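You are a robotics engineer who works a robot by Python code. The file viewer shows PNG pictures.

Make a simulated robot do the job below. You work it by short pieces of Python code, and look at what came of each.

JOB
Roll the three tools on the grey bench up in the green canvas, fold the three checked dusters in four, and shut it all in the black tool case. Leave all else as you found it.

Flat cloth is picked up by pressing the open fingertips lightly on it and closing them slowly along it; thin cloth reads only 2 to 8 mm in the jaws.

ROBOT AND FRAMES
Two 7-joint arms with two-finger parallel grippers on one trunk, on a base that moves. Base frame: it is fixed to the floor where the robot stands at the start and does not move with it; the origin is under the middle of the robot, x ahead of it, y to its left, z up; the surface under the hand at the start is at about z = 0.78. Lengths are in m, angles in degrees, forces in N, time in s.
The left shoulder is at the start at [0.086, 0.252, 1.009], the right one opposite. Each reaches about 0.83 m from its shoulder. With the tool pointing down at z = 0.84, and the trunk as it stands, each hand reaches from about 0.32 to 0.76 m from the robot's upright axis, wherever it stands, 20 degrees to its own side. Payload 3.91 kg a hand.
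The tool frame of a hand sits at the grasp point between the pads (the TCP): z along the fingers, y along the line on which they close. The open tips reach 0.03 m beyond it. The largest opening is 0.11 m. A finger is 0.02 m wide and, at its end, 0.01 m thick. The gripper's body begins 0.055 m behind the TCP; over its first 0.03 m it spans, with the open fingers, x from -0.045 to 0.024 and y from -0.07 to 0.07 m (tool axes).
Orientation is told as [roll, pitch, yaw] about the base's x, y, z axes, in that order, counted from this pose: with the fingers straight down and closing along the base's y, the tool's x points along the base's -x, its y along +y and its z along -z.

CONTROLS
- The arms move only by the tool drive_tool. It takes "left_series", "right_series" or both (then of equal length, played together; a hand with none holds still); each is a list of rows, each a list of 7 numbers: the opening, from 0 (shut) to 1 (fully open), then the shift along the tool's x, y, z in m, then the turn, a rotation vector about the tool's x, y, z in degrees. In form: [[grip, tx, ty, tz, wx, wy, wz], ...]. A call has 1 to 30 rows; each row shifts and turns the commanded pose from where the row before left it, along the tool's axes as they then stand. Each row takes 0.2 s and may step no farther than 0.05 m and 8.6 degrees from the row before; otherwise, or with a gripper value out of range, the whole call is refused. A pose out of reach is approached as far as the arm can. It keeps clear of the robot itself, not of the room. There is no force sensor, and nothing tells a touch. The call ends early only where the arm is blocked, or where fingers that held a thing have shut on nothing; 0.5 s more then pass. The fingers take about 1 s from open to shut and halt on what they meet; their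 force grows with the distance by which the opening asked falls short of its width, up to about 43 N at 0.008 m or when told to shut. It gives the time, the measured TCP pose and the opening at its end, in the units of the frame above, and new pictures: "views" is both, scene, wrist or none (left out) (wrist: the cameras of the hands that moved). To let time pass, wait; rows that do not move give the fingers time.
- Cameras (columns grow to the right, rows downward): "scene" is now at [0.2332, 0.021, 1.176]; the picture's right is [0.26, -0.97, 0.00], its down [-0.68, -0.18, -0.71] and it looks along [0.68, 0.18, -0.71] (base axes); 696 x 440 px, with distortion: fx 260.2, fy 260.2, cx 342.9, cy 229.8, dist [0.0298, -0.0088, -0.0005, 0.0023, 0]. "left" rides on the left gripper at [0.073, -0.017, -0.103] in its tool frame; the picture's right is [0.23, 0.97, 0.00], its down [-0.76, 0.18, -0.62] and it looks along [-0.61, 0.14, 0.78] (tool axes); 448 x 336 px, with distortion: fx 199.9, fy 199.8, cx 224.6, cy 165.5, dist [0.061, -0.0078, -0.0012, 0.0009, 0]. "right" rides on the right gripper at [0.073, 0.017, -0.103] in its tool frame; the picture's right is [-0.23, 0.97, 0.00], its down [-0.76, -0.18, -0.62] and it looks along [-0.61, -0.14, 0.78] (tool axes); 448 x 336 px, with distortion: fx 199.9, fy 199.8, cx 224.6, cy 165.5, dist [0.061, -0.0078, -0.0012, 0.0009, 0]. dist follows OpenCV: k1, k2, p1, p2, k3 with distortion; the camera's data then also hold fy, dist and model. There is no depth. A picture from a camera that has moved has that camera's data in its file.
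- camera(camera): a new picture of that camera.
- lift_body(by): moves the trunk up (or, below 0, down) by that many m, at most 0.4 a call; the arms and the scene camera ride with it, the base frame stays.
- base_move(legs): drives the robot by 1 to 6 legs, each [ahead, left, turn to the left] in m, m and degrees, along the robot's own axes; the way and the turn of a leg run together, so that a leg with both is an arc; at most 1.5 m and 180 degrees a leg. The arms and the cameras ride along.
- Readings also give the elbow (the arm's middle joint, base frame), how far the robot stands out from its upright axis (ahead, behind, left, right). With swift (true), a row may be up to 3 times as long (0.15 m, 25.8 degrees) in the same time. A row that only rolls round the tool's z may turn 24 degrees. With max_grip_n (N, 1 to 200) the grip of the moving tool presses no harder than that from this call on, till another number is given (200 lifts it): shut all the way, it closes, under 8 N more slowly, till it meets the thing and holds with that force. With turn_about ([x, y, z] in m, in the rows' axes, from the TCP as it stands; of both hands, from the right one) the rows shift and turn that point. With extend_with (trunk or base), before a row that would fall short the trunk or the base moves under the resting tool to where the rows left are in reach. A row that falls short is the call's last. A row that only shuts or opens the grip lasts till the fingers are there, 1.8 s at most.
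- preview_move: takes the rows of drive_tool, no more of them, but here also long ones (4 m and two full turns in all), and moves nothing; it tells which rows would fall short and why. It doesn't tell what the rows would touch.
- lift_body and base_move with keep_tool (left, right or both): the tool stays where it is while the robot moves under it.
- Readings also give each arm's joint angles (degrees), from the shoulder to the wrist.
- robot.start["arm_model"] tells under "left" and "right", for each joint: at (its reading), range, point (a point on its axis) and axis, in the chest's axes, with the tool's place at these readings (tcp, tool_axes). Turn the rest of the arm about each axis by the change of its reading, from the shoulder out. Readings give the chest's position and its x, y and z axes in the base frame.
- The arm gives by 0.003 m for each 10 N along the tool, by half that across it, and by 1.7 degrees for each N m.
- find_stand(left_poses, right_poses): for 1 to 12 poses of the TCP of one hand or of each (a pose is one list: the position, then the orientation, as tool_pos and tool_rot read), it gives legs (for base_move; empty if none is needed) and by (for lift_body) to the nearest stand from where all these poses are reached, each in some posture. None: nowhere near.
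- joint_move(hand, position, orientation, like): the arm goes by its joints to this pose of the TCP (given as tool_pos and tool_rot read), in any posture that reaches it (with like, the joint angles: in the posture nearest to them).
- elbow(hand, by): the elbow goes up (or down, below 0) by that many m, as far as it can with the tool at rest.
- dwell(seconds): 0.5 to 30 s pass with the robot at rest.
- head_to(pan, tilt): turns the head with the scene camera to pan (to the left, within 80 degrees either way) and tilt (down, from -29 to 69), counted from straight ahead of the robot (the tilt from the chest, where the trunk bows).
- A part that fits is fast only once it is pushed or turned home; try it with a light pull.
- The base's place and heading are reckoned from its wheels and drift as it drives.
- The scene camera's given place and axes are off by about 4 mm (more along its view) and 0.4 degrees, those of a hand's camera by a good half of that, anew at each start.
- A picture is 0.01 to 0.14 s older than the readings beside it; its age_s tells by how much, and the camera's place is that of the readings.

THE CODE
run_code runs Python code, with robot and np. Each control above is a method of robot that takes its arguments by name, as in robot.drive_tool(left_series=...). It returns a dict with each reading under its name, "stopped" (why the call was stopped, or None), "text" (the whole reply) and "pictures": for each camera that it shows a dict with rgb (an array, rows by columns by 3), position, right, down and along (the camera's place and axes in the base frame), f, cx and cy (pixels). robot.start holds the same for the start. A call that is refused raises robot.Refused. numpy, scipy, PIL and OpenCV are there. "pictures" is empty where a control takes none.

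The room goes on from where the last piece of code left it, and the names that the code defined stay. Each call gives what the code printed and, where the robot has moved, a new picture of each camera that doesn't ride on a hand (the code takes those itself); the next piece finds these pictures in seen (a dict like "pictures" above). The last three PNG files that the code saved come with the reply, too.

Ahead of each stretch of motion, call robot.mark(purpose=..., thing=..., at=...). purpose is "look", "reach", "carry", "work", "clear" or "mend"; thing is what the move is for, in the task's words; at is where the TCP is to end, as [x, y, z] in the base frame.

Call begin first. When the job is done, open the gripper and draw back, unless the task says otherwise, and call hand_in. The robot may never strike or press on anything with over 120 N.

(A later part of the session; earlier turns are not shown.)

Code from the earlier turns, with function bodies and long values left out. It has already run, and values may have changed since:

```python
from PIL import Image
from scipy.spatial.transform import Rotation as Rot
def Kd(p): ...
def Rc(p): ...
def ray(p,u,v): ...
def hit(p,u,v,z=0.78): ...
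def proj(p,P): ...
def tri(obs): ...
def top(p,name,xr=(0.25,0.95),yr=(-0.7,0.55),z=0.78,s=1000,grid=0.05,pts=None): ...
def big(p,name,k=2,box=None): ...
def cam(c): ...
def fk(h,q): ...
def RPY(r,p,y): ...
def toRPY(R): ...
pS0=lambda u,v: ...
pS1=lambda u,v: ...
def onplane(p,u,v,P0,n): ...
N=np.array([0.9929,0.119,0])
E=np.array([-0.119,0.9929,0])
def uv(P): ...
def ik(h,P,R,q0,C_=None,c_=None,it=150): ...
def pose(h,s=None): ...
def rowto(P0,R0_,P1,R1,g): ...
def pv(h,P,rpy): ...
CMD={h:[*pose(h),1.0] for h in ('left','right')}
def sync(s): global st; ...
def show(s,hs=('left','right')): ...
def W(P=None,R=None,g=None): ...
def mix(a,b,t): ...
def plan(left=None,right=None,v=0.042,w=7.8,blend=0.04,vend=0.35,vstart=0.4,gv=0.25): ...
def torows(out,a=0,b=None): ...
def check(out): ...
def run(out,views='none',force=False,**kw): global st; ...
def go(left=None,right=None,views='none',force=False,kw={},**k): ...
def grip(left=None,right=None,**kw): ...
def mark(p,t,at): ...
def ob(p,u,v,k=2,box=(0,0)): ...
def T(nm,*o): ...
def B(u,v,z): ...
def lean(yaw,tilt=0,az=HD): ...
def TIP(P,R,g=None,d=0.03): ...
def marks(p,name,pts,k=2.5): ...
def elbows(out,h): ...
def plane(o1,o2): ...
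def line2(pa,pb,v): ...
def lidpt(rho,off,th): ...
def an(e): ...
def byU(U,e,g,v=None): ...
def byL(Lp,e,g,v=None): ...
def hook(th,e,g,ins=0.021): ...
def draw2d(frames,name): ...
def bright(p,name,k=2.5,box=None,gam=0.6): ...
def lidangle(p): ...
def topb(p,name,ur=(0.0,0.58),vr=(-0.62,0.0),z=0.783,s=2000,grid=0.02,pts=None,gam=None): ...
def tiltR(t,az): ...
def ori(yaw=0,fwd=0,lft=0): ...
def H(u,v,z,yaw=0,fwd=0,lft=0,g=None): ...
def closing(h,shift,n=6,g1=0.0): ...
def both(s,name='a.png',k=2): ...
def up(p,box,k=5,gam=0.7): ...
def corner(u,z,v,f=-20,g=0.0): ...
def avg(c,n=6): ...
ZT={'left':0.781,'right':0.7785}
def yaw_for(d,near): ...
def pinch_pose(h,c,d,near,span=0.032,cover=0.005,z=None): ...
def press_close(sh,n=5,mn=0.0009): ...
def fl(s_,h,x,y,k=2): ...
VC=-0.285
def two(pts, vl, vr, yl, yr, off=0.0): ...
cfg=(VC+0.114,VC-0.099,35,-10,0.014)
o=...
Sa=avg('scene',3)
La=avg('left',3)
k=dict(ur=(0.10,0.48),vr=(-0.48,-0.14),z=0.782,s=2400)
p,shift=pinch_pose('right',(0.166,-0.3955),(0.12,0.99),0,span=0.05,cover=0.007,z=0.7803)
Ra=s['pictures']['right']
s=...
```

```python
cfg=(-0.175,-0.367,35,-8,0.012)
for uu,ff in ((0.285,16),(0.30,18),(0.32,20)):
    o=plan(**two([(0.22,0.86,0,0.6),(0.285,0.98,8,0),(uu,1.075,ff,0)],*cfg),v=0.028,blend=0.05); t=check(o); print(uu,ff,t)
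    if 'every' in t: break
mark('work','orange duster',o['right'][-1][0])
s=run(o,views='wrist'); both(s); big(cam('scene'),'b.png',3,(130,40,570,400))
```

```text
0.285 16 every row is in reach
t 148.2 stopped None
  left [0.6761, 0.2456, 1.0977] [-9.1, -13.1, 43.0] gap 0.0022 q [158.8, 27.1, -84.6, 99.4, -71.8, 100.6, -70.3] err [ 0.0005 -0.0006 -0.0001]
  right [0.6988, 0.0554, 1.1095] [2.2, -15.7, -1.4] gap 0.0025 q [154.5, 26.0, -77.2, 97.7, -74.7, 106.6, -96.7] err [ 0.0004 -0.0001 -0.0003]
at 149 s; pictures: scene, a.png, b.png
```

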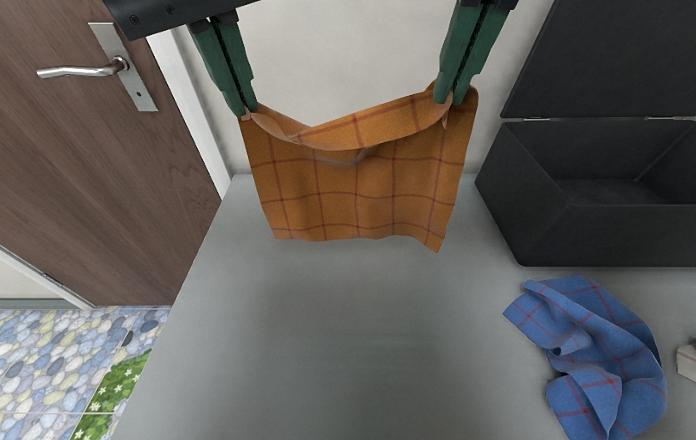

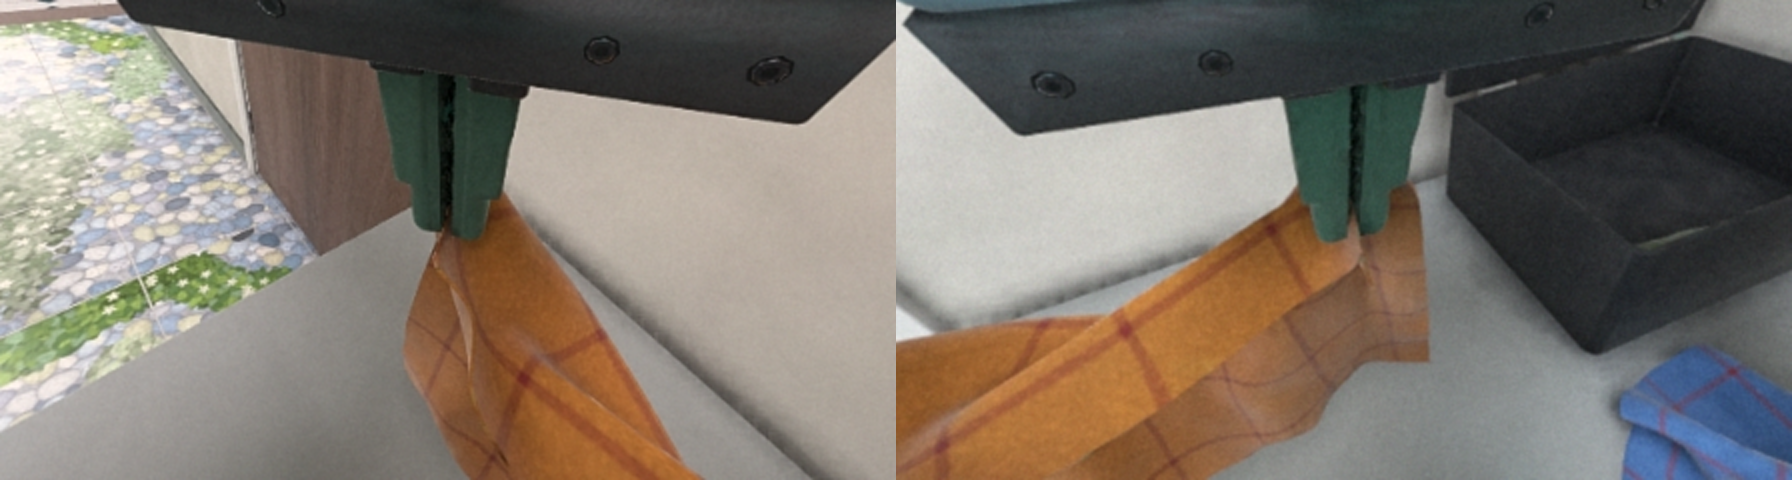

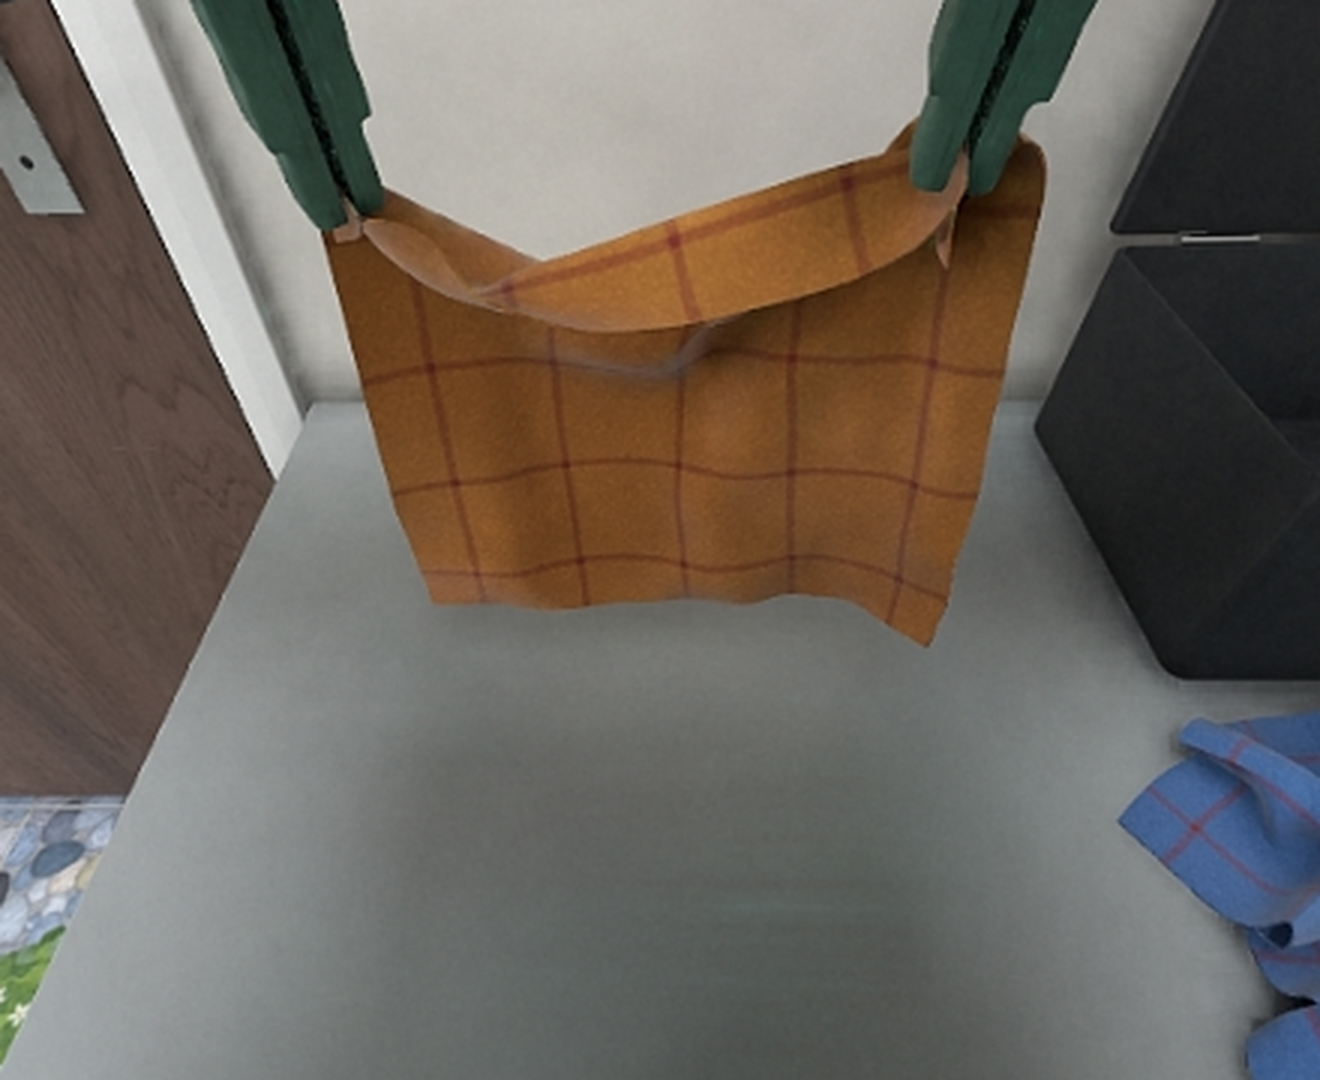

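```python
Sa=cam('scene')
for px in ((274,241),(440,255),(360,240)): print(uv(onplane(Sa,*px,B(0.31,0,0),N)))
cfg=(-0.171,-0.372,35,-8,0.008)
o=plan(**two([(0.268,1.052,10,0),(0.30,1.02,6,0),(0.37,0.96,2,0),(0.445,0.90,0,0)],*cfg),v=0.022,blend=0.02); print(check(o))
mark('work','orange duster',o['right'][-1][0])
s=run(o,views='wrist'); both(s); Sa=cam('scene'); topb(Sa,'b.png',ur=(0.22,0.56),vr=(-0.50,-0.08),z=0.783,s=2800)
```

```text
[ 0.31   -0.1548  0.8386]
[ 0.31   -0.4434  0.8001]
[ 0.31   -0.2993  0.8415]
every row is in reach
t 154.5 stopped None
  left [0.8425, 0.2696, 0.9257] [0.1, -0.3, 41.8] gap 0.0022 q [137.3, 12.5, -94.1, 57.7, -79.3, 95.2, -99.8] err [ 0.0003 -0.0006 -0.0003]
  right [0.8661, 0.0708, 0.9336] [-0.2, -0.1, -1.1] gap 0.0025 q [135.0, 12.6, -87.6, 57.4, -84.4, 99.1, -126.6] err [-0.      0.0002 -0.0004]
at 155 s; pictures: scene, a.png, b.png
```

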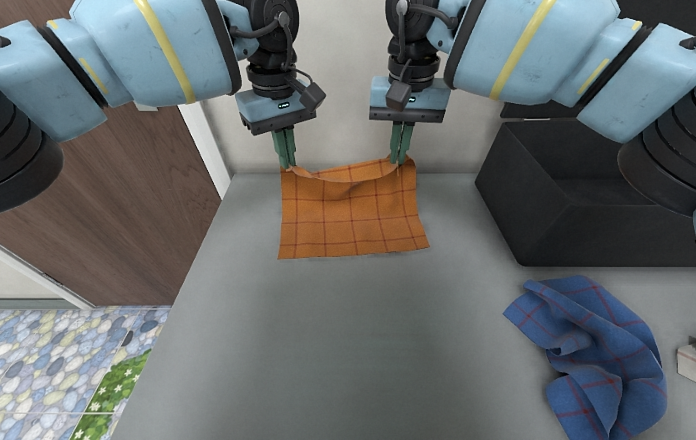

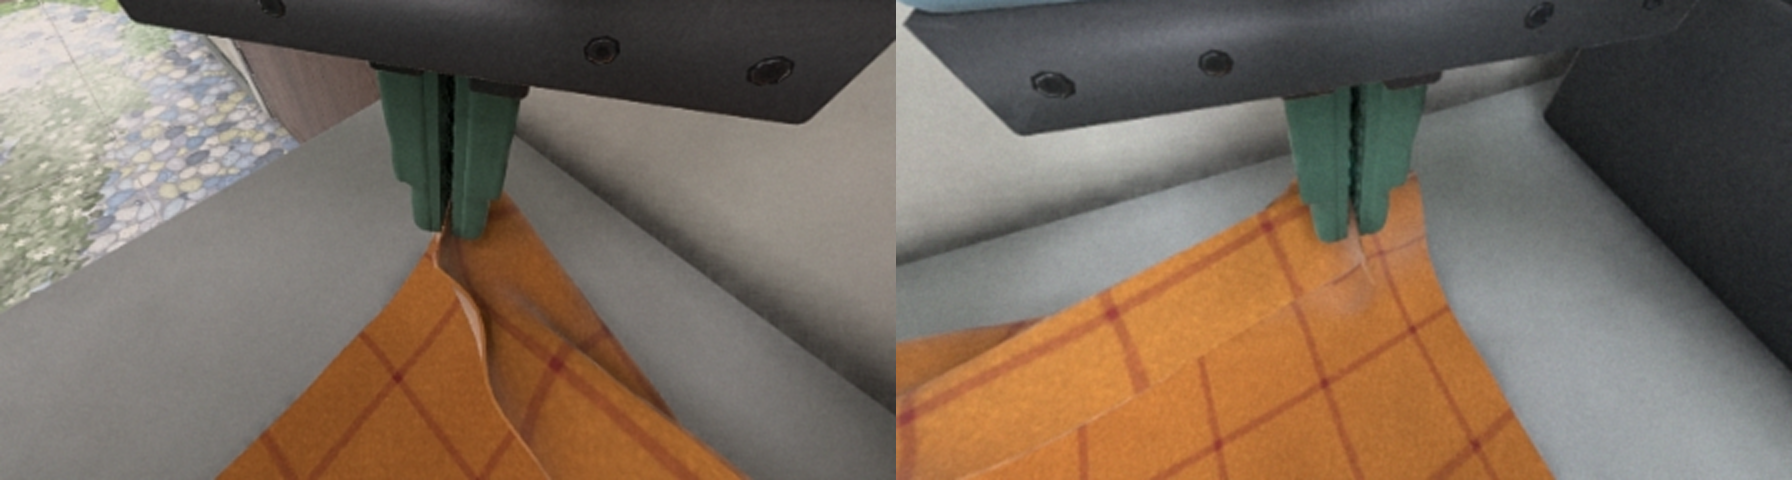

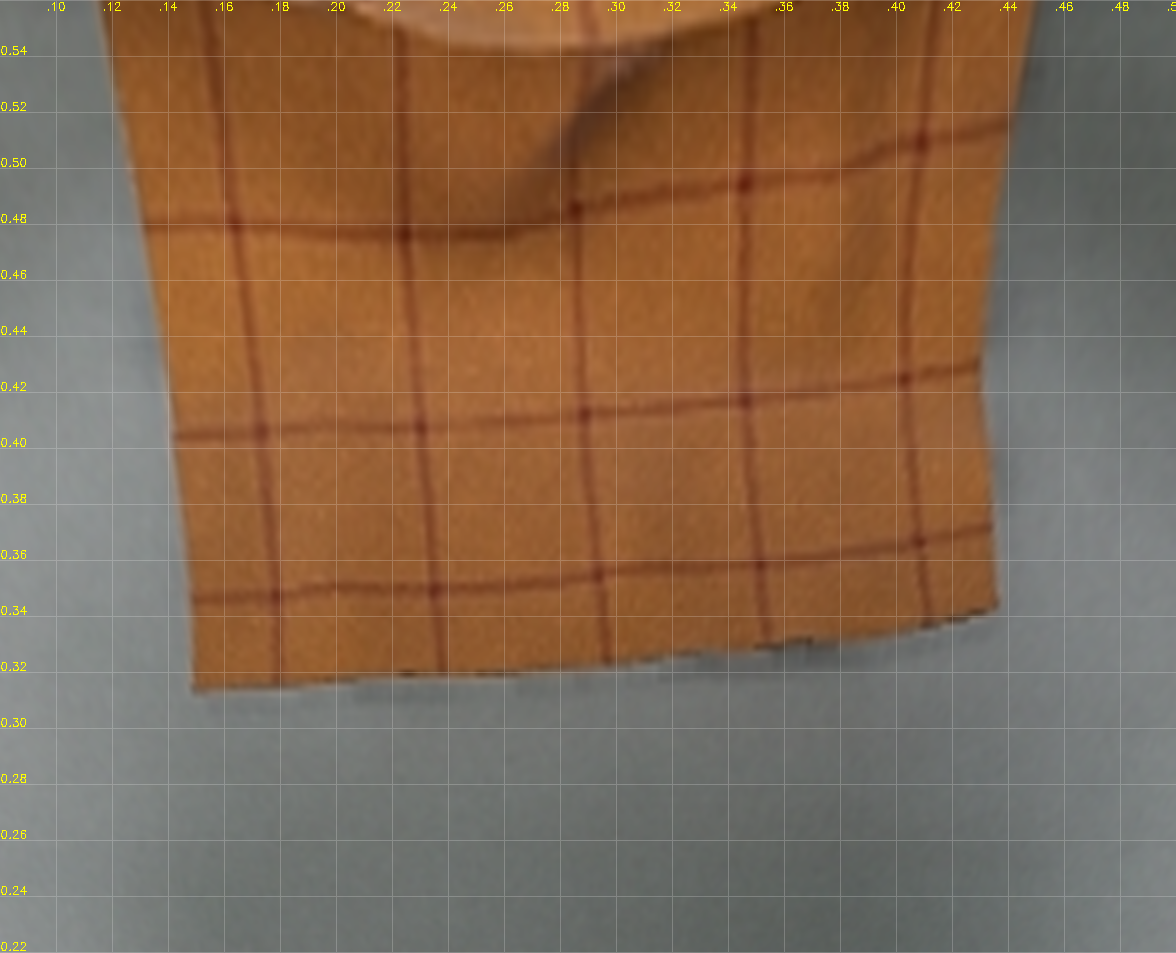

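```python
def arcto(tl,tr,yl,yr,prof):
    return dict(left=[H(tl[0]+d*0.995,tl[1]+d*0.097,z,yl) for d,z in prof],right=[H(tr[0]+d*0.995,tr[1]+d*0.097,z,yr) for d,z in prof])
o=plan(**arcto((0.342,-0.172),(0.3505,-0.377),48,5,[(0.09,0.878),(0.045,0.858),(0.0,0.832),(-0.002,0.812),(0,0.792)]),v=0.018,blend=0.012,vend=0.25); print(check(o))
mark('work','orange duster',o['right'][-1][0])
s=run(o,views='wrist'); both(s); Sa=cam('scene')
k=dict(ur=(0.28,0.52),vr=(-0.48,-0.10),z=0.784,s=2400)
Image.fromarray(np.vstack([topb(Sa,None,**k),np.maximum(topb(s['pictures']['left'],None,**k),0)])).save('b.png'); topb(s['pictures']['right'],'c.png',**k)
```

```text
every row is in reach
t 157.3 stopped None
  left [0.7405, 0.257, 0.8217] [0.3, 0.0, 54.8] gap 0.0022 q [131.2, 25.4, -99.1, 93.2, -84.6, 83.6, -65.1] err [ 0.0005  0.0001 -0.0003]
  right [0.773, 0.0541, 0.8217] [-0.1, 0.2, 11.8] gap 0.0025 q [125.6, 26.4, -91.6, 91.9, -89.3, 88.9, -119.5] err [ 0.0001 -0.0003 -0.0003]
at 157 s; pictures: scene, a.png, b.png, c.png
```

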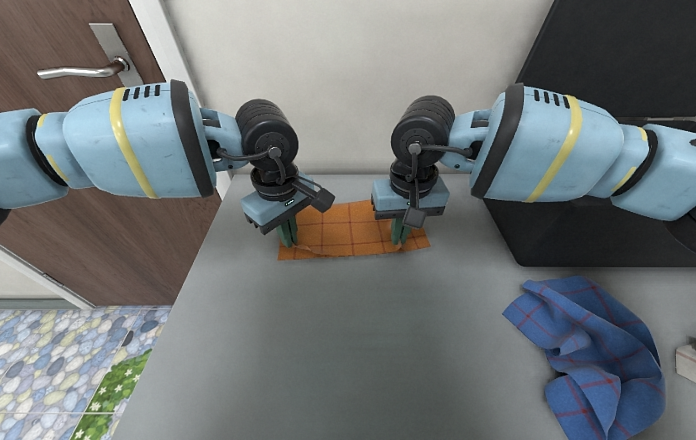

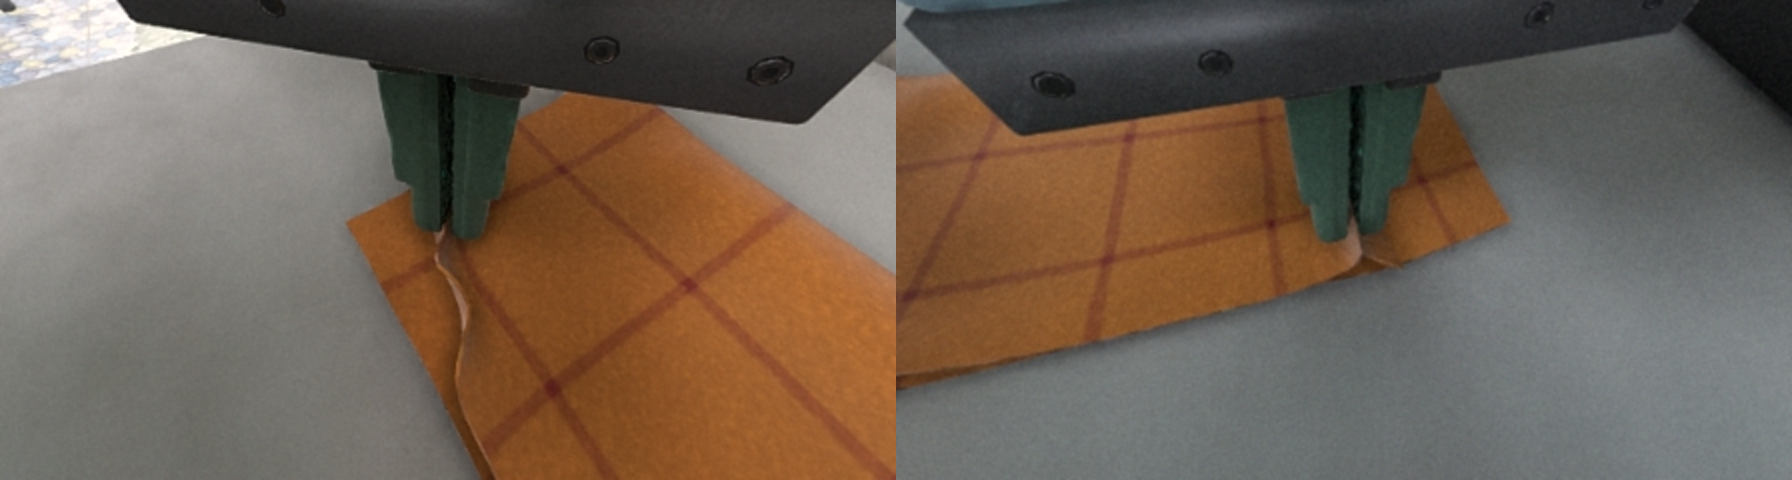

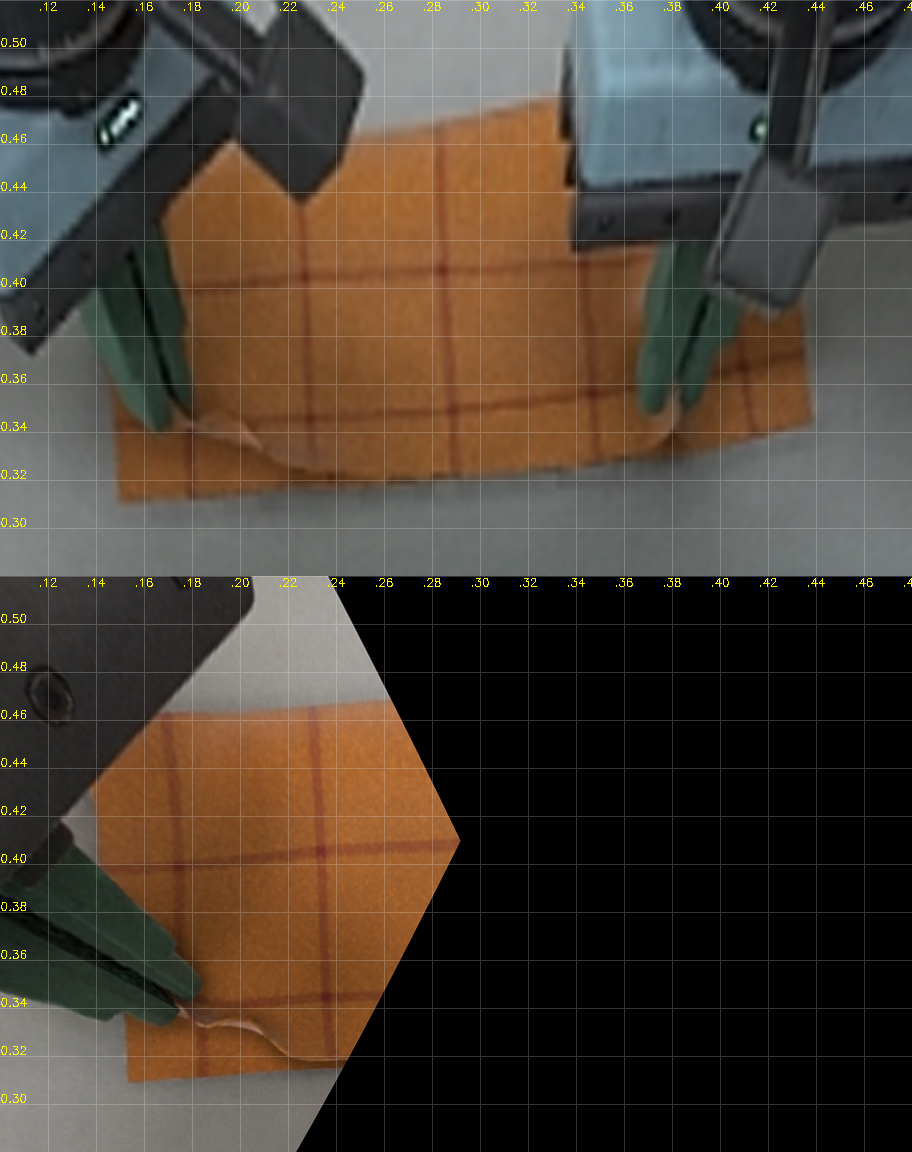

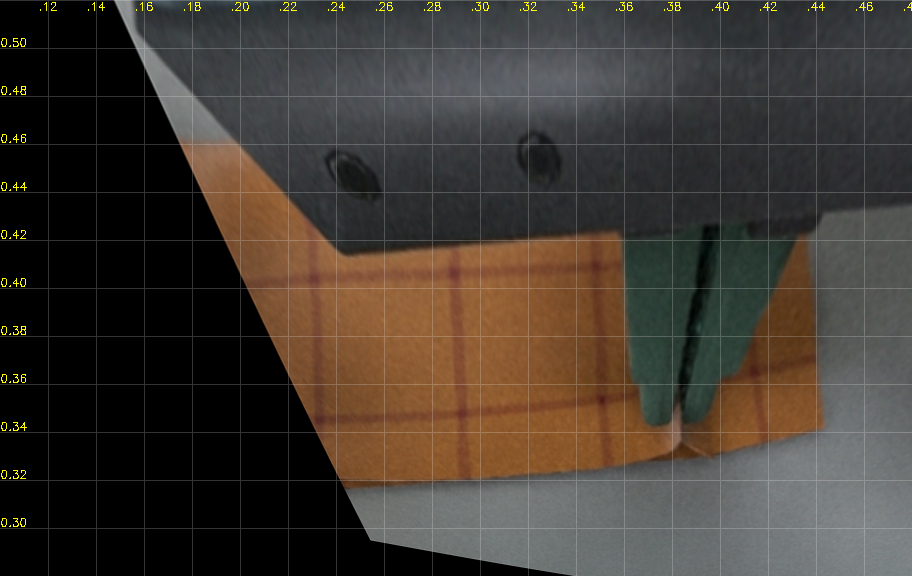

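```python
mark('work','orange duster',H(0.351,-0.381,0.785)[0])
s=go(left=[H(0.341,-0.175,0.787,48)],right=[H(0.351,-0.381,0.7848,5)],v=0.01)
def ydir(h): y=CMD[h][1][:,1].copy(); y[2]=0; return y/np.linalg.norm(y)
mark('clear','orange duster',H(0.30,-0.10,0.87)[0])
s=run({'left':closing('left',0.017*ydir('left'),6,0.33)[:7],'right':closing('right',-0.024*ydir('right'),6,0.45)[:7]})
mark('reach','orange duster',H(0.413,-0.41,0.825,6)[0])
s=go(left=[H(0.328,-0.163,0.83,48),H(0.27,-0.07,0.88,20)],right=[H(0.353,-0.405,0.825,5),H(0.412,-0.41,0.83,6,g=0.48)],v=0.03,blend=0.02,views='wrist')
both(s); Sa=avg('scene',3); Ra=s['pictures']['right']
k=dict(ur=(0.28,0.52),vr=(-0.48,-0.10),z=0.784,s=2400)
Image.fromarray(np.vstack([topb(Sa,None,**k),topb(Ra,None,**k)])).save('b.png')
```

```text
t 158.1 stopped None
  left [0.7398, 0.2533, 0.8167] [0.2, 0.0, 54.8] gap 0.0022 q [130.7, 24.9, -99.3, 93.2, -85.0, 83.1, -64.6] err [ 0.0004 -0.0005 -0.0003]
  right [0.7745, 0.0502, 0.814] [-0.1, 0.1, 11.9] gap 0.0025 q [125.0, 26.9, -91.9, 91.9, -90.0, 88.2, -119.9] err [ 0.0007 -0.0003 -0.0008]
t 159.8 stopped None
  left [0.7255, 0.2632, 0.8174] [0.0, -0.1, 54.7] gap 0.0365 q [132.1, 27.6, -100.5, 97.6, -84.7, 82.2, -63.2] err [-0.     -0.0004  0.0004]
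  right [0.7788, 0.0265, 0.8149] [-0.1, 0.1, 11.8] gap 0.05 q [125.1, 30.4, -91.7, 93.4, -90.0, 88.5, -121.8] err [ 0.     -0.0005  0.0001]
t 161.6 stopped None
  left [0.6569, 0.3503, 0.9103] [-0.1, 0.1, 26.7] gap 0.0365 q [140.6, 46.6, -94.1, 114.1, -77.0, 92.3, -92.9] err [0.0005 0.0007 0.0003]
  right [0.8376, 0.0289, 0.8595] [-0.1, -0.1, 12.8] gap 0.053 q [128.8, 24.5, -90.3, 76.5, -87.0, 92.1, -133.8] err [-0.0003 -0.     -0.0005]
at 162 s; pictures: scene, a.png, b.png
```

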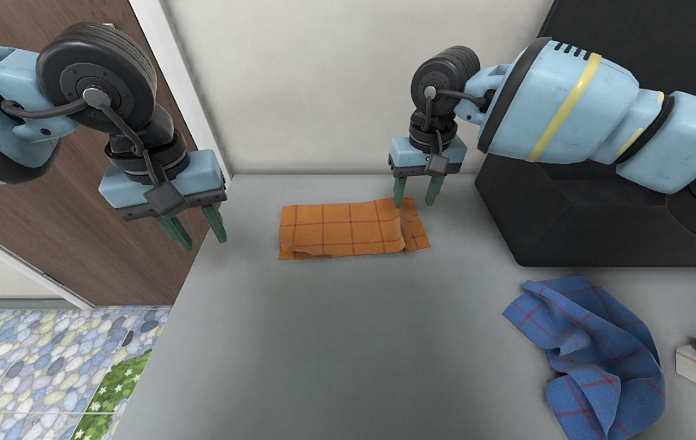

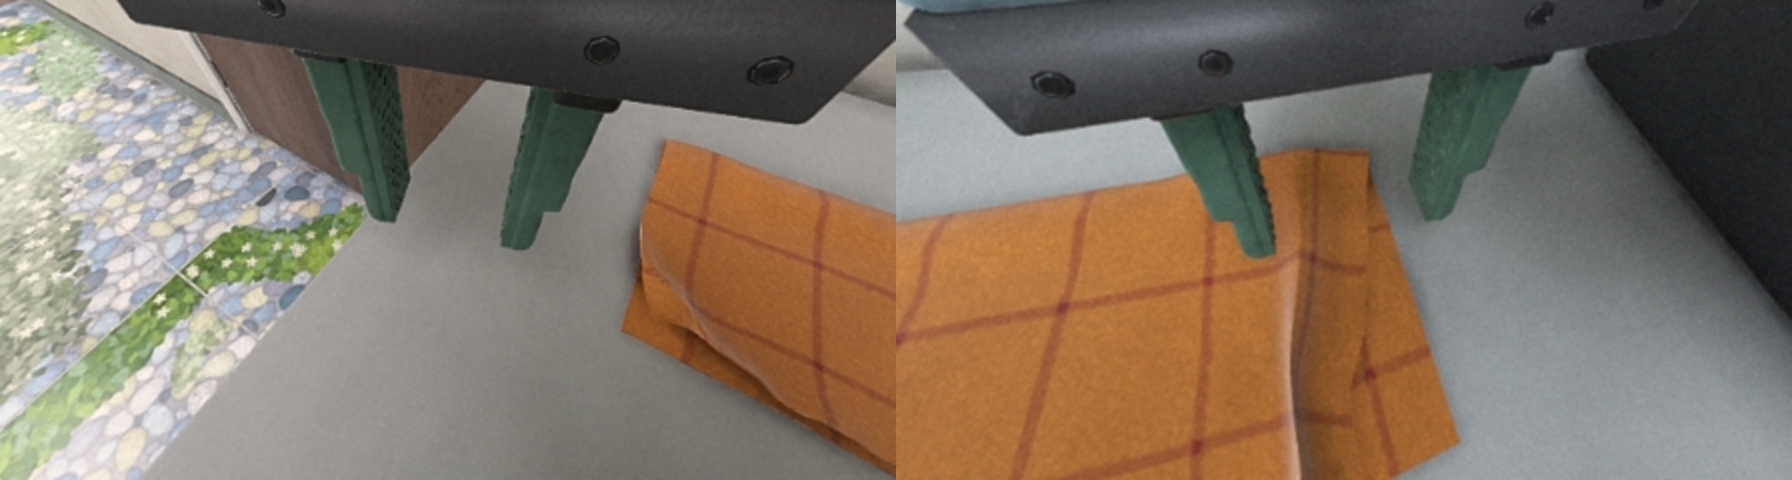

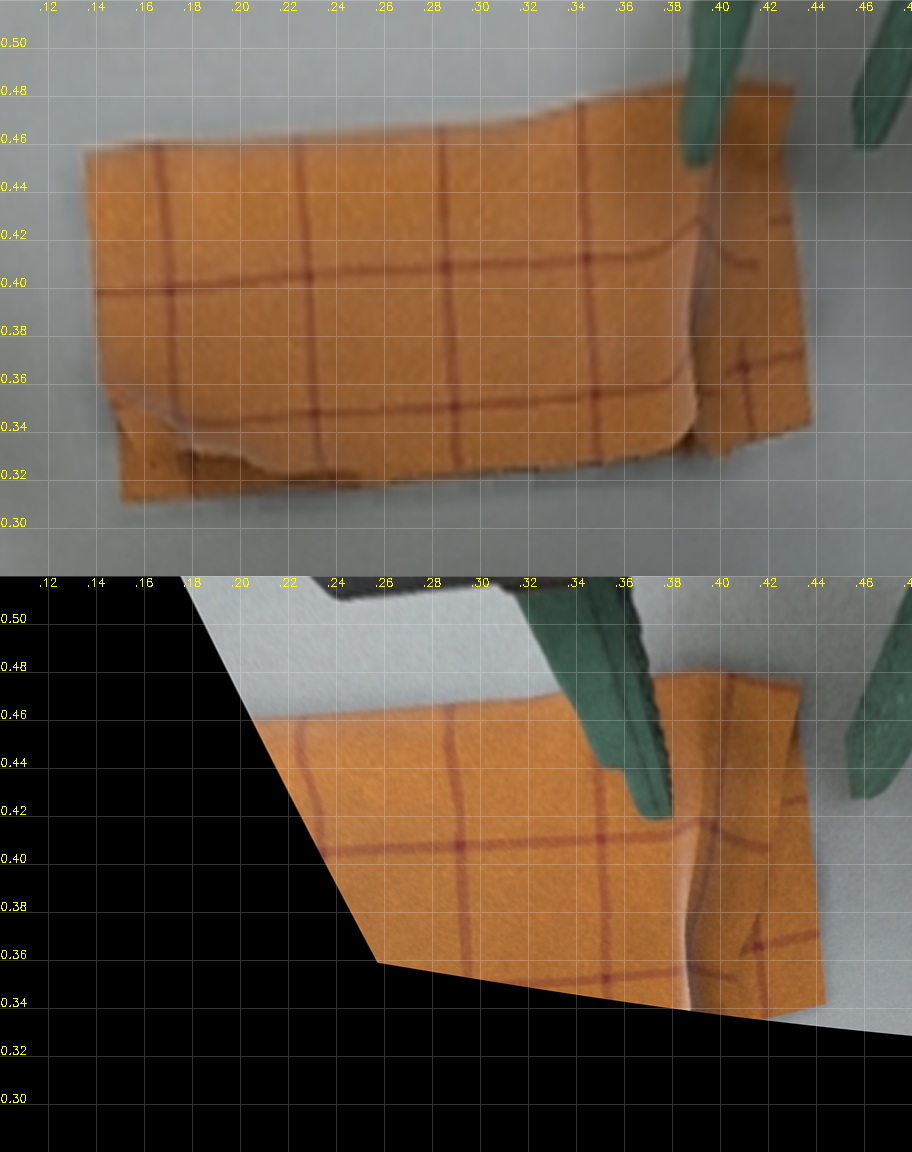

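```python
p,shift=pinch_pose('right',(0.39,-0.144),(0.08,-0.997),0,span=0.046,cover=0.005,z=0.825)
mark('reach','orange duster',p[0])
o=plan(right=[p],left=[H(0.20,0.06,0.90,10)]); print(check(o))
s=run(o,views='wrist'); Ra=s['pictures']['right']; both({'pictures':{'right':Ra}})
topb(Ra,'b.png',ur=(0.30,0.47),vr=(-0.28,-0.10),z=0.783,s=4500,grid=0.01,pts=[(0.39,-0.144)])
```

```text
right hand would fall short: row 7 (row 7: the arm would meet the robot's body; short by 0.005 m and 0.0 degrees; no clear posture reaches the last pose from here; it does with the base 0.1 m ahead and 0.0 to the left; it does with the tool turned by [15.0, 3.0, 0.0] degrees about the base axes; with extend_with the robot looks for a place from which the rows are in reach)
Traceback (most recent call last):
  File "code69", line 5, in <module>
    s=run(o,views='wrist'); Ra=s['pictures']['right']; both({'pictures':{'right':Ra}})
  File "code9", line 57, in run
    if 'every row is in reach' not in t: raise Exception('PREVIEW: '+t)
                                         ^^^^^^^^^^^^^^^^^^^^^^^^^^^^^^
Exception: PREVIEW: right hand would fall short: row 7 (row 7: the arm would meet the robot's body; short by 0.005 m and 0.0 degrees; no clear posture reaches the last pose from here; it does with the base 0.1 m ahead and 0.0 to the left; it does with the tool turned by [15.0, 3.0, 0.0] degrees about the base axes; with extend_with the robot looks for a place from which the rows are in reach)
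at 162 s; pictures: scene
```

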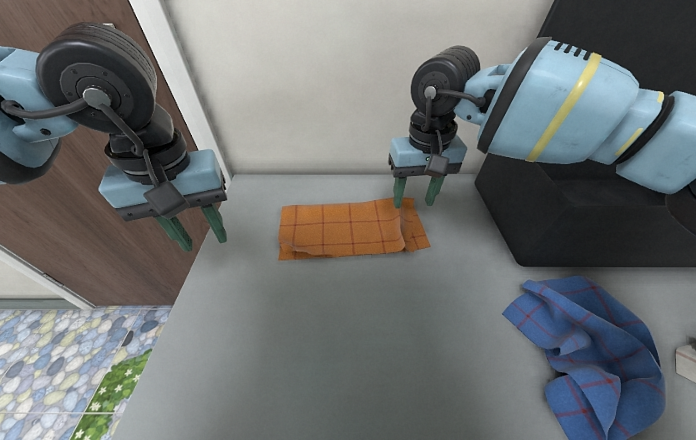

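```python
def pinch_pose(h,c,d,near,span=0.046,cover=0.006,z=None,f=0):
    d=np.array(d,float);d/=np.linalg.norm(d); m=np.array(c)+(cover+span/2)*d
    R_=ori(yaw_for(d,near)); z=ZT[h] if z is None else z
    if f:   # lean about the closing line, so both tips stay level; f>0: fingers point away from the camera
        R_=R_@Rot.from_rotvec([0,-np.radians(f),0]).as_matrix(); z=z+0.008*abs(np.sin(np.radians(f)))
    return TIP(B(m[0],m[1],z),R_,span/0.11),(d[0]*N+d[1]*E)*span/2
for f in (0,-6,6,10,15):
    p,shift=pinch_pose('right',(0.39,-0.144),(0.08,-0.997),0,z=0.82,f=f); p2,_=pinch_pose('right',(0.39,-0.144),(0.08,-0.997),0,f=f)
    print(f,p[1][:,2],check(plan(right=[p,p2],left=[H(0.20,0.06,0.90,10)]))[:150])
```

```text
0 [ 0.  0. -1.] every row is in reach
-6 [-0.1025 -0.0207 -0.9945] right hand would fall short: row 6, 7 (row 6: the arm would meet the robot's body; short by 0.005 m and 0.0 degrees; no clear posture reaches the last
6 [ 0.1025  0.0207 -0.9945] every row is in reach
10 [ 0.1702  0.0344 -0.9848] every row is in reach
15 [ 0.2537  0.0512 -0.9659] every row is in reach
at 162 s; pictures: scene
```

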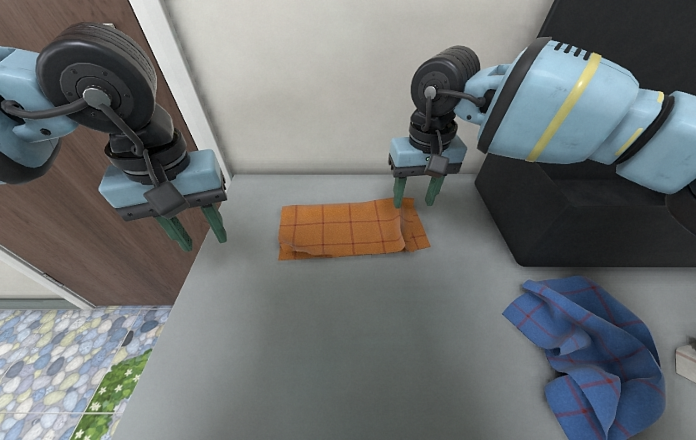

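```python
p,shift=pinch_pose('right',(0.39,-0.144),(0.08,-0.997),0,z=0.815,f=5)
mark('reach','orange duster',p[0])
o=plan(right=[H(0.40,-0.29,0.83,5,3),p],left=[H(0.23,0.02,0.89,14),H(0.20,0.06,0.90,10)])
s=run(o,views='wrist'); Ra=s['pictures']['right']; both({'pictures':{'right':Ra}})
topb(Ra,'b.png',ur=(0.30,0.47),vr=(-0.28,-0.10),z=0.783,s=4500,grid=0.01,pts=[(0.39,-0.144)])
```

```text
t 163.5 stopped None
  left [0.5715, 0.4706, 0.9305] [0.0, -0.1, 17.0] gap 0.0365 q [142.3, 72.8, -88.8, 126.5, -75.2, 101.0, -114.7] err [0.0001 0.0002 0.0005]
  right [0.7878, 0.2612, 0.8452] [0.1, -4.8, 11.7] gap 0.046 q [127.4, -10.2, -90.4, 52.4, -91.6, 88.2, -122.1] err [ 0.0003 -0.0003 -0.0004]
at 163 s; pictures: scene, a.png, b.png
```

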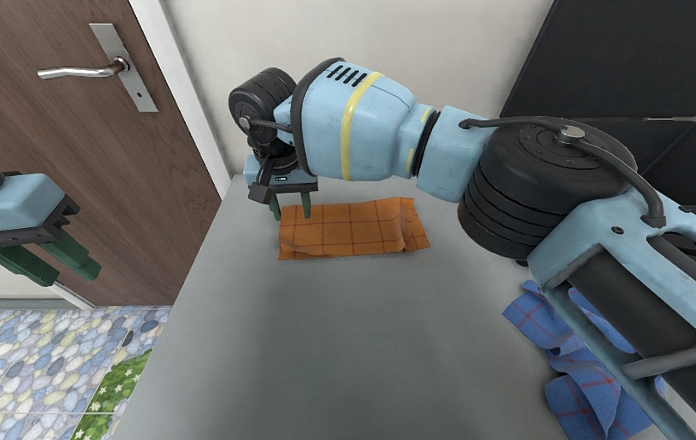

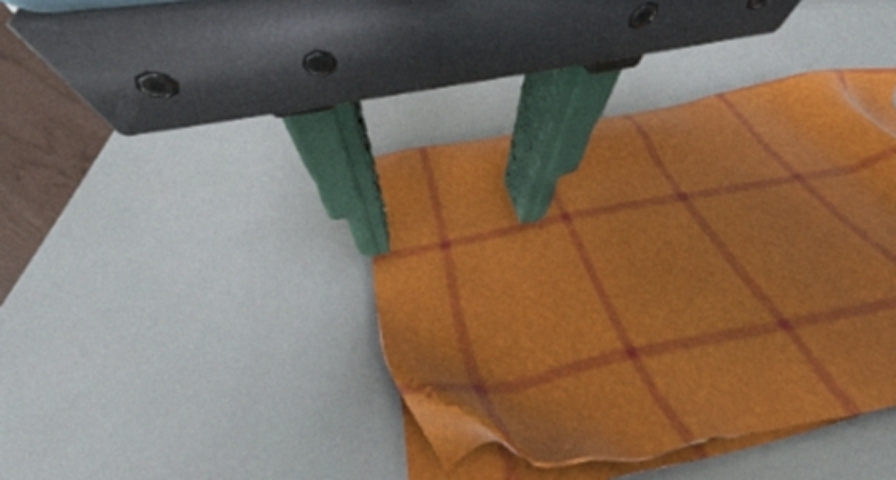

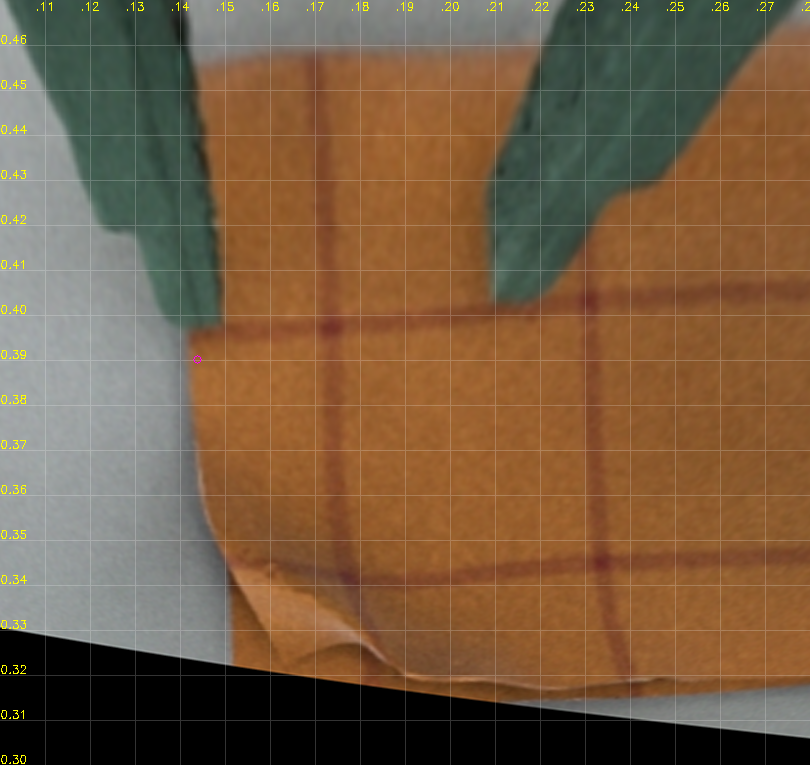

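```python
p,shift=pinch_pose('right',(0.384,-0.146),(0.08,-0.997),0,span=0.048,cover=0.005,z=0.779,f=5)
mark('reach','orange duster',p[0])
s=go(right=[p],v=0.016,vend=0.2)
s=press_close({'right':shift},10); Ra=s['pictures']['right']
mark('carry','orange duster',H(0.39,-0.23,0.84)[0])
if s['right_finger_gap']>0.001:
    s=go(right=[(CMD['right'][0]+np.array([0,0,0.05])-0.015*E,None,None)],v=0.014,views='wrist')
Image.fromarray(np.hstack([up(p_,(100,0,360,190),3.5)[::-1,::-1] for p_ in (Ra,s['pictures']['right'])])).save('b.png')
big(cam('scene'),'a.png',5,(230,130,470,290))
```

```text
t 164.9 stopped None
  right [0.7817, 0.2592, 0.8121] [0.1, -5.1, 11.5] gap 0.046 q [125.2, -8.9, -91.9, 55.9, -93.3, 85.8, -119.6] err [-0.0001  0.0004  0.0025]
t 167.4 stopped None
  right [0.7864, 0.2361, 0.812] [0.4, -4.8, 11.4] gap 0.0022 q [125.2, -4.3, -91.7, 61.0, -93.1, 85.8, -119.0] err [-0.0002  0.0008  0.0024]
t 168.8 stopped None
  right [0.7888, 0.2206, 0.8593] [-0.2, -4.7, 11.5] gap 0.0022 q [129.4, -1.9, -89.4, 63.5, -90.7, 90.2, -119.1] err [ 0.0004  0.0002 -0.0003]
at 169 s; pictures: scene, b.png, a.png
```

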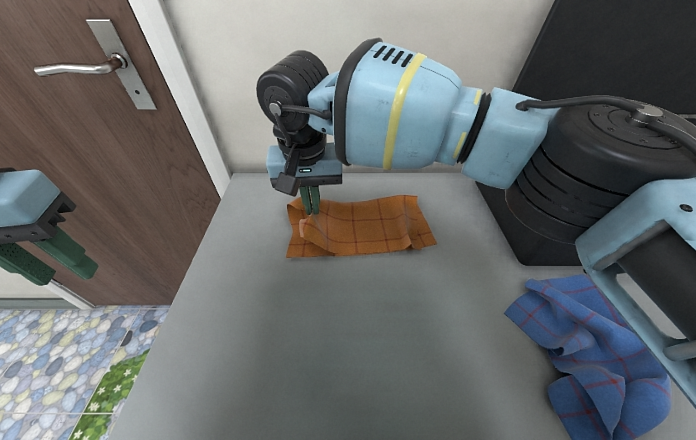

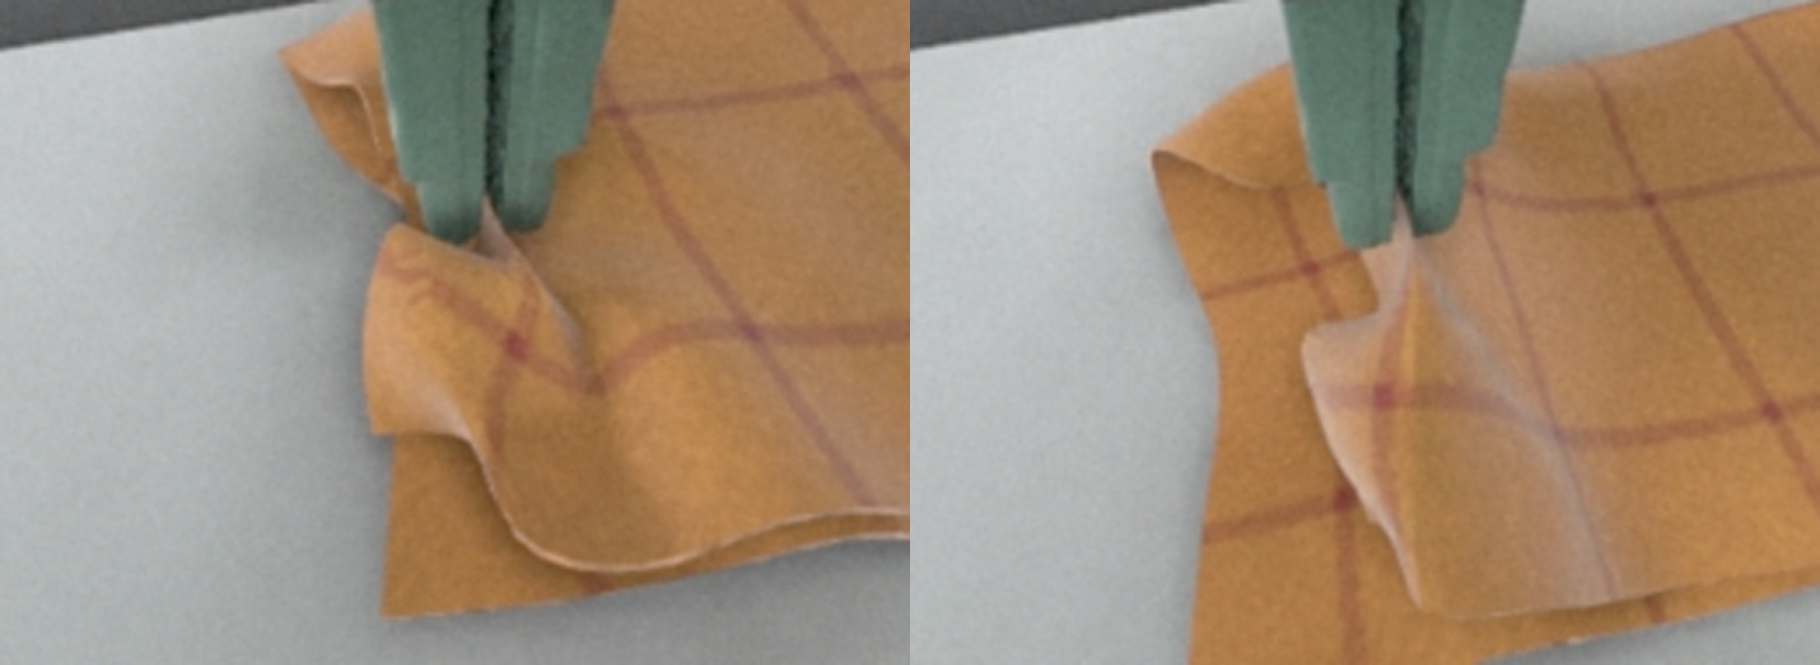

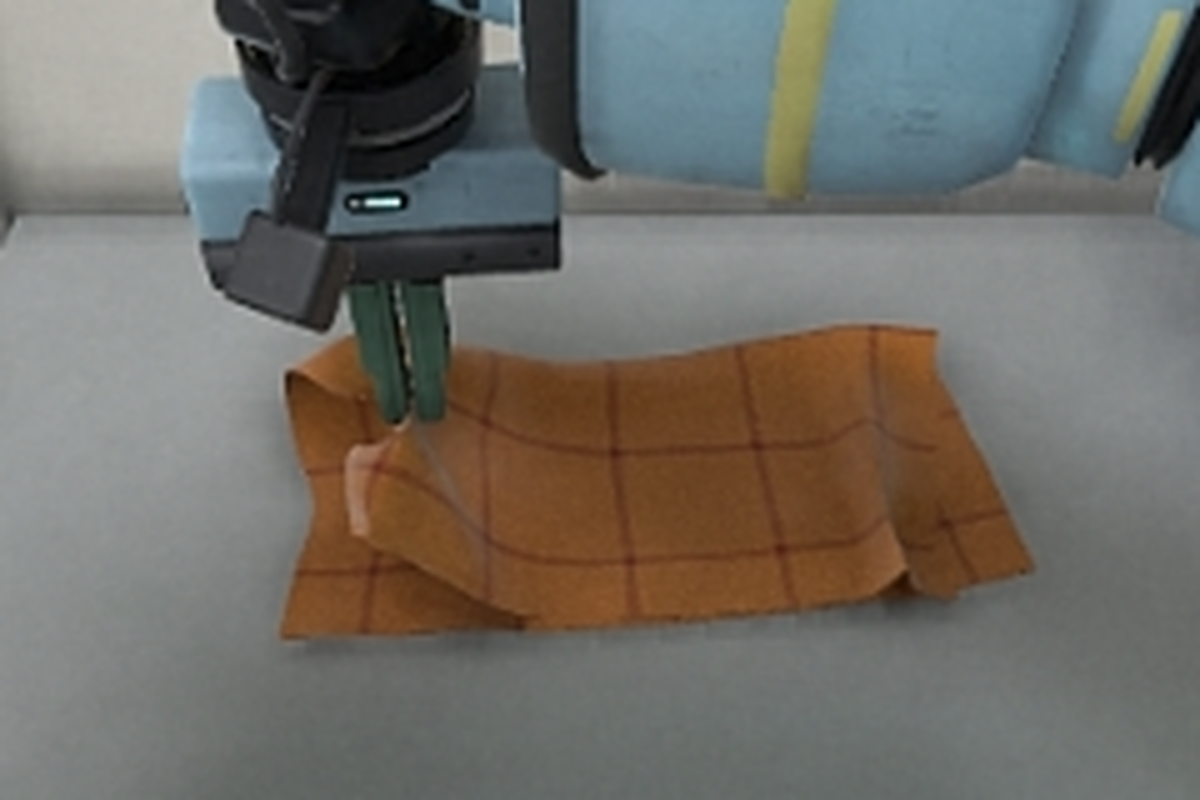

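```python
Rb=s['pictures']['right']
for x,y in ((1310,268),(1345,497)):
    print(uv(hit(Rb,360-(x-910)/3.5,190-y/3.5,0.782)))
x0=uv(hit(Rb,360-(1345-910)/3.5,190-497/3.5,0.782))
vt=x0[1]-0.0215+0.003; print(vt)
Rk=CMD['right'][1]
mark('mend','orange duster',TIP(B(0.388,vt,0.781),Rk)[0])
s=go(right=[TIP(B(0.388,vt+0.003,0.805),Rk),TIP(B(0.388,vt,0.7808),Rk)],v=0.014,blend=0.01,vend=0.25)
s=run({'right':closing('right',0.022*ydir('right'),7,0.42)[:8]},views='wrist'); both(s,'a.png')
mark('reach','orange duster',H(0.40,-0.30,0.825)[0])
s=go(right=[(CMD['right'][0]+[0,0,0.035],None,None),H(0.385,-0.31,0.84,5,g=0.8)],v=0.03,blend=0.015,views='wrist')
Ra=s['pictures']['right']; Sa=avg('scene',3)
k=dict(ur=(0.28,0.52),vr=(-0.48,-0.10),z=0.783,s=2800)
Image.fromarray(np.vstack([topb(Sa,None,**k),topb(Ra,None,**k)])).save('b.png')
```

```text
[ 0.4012 -0.1951  0.782 ]
[ 0.3458 -0.1989  0.782 ]
-0.21736274822670604
t 170.9 stopped None
  right [0.7886, 0.217, 0.8119] [0.1, -4.9, 11.5] gap 0.0022 q [125.2, -0.8, -91.7, 65.3, -93.6, 86.0, -118.3] err [0.0001 0.0002 0.0012]
t 172.6 stopped None
  right [0.7848, 0.2368, 0.8121] [0.2, -5.1, 11.5] gap 0.0457 q [125.1, -4.4, -91.7, 61.5, -93.7, 85.9, -118.5] err [ 0.0006 -0.0016  0.0014]
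t 174.4 stopped None
  right [0.8001, 0.1238, 0.8705] [0.1, 0.1, 11.8] gap 0.088 q [129.3, 12.8, -87.3, 74.5, -87.0, 94.5, -123.0] err [ 0.0009 -0.0012  0.0005]
at 174 s; pictures: scene, a.png, b.png
```

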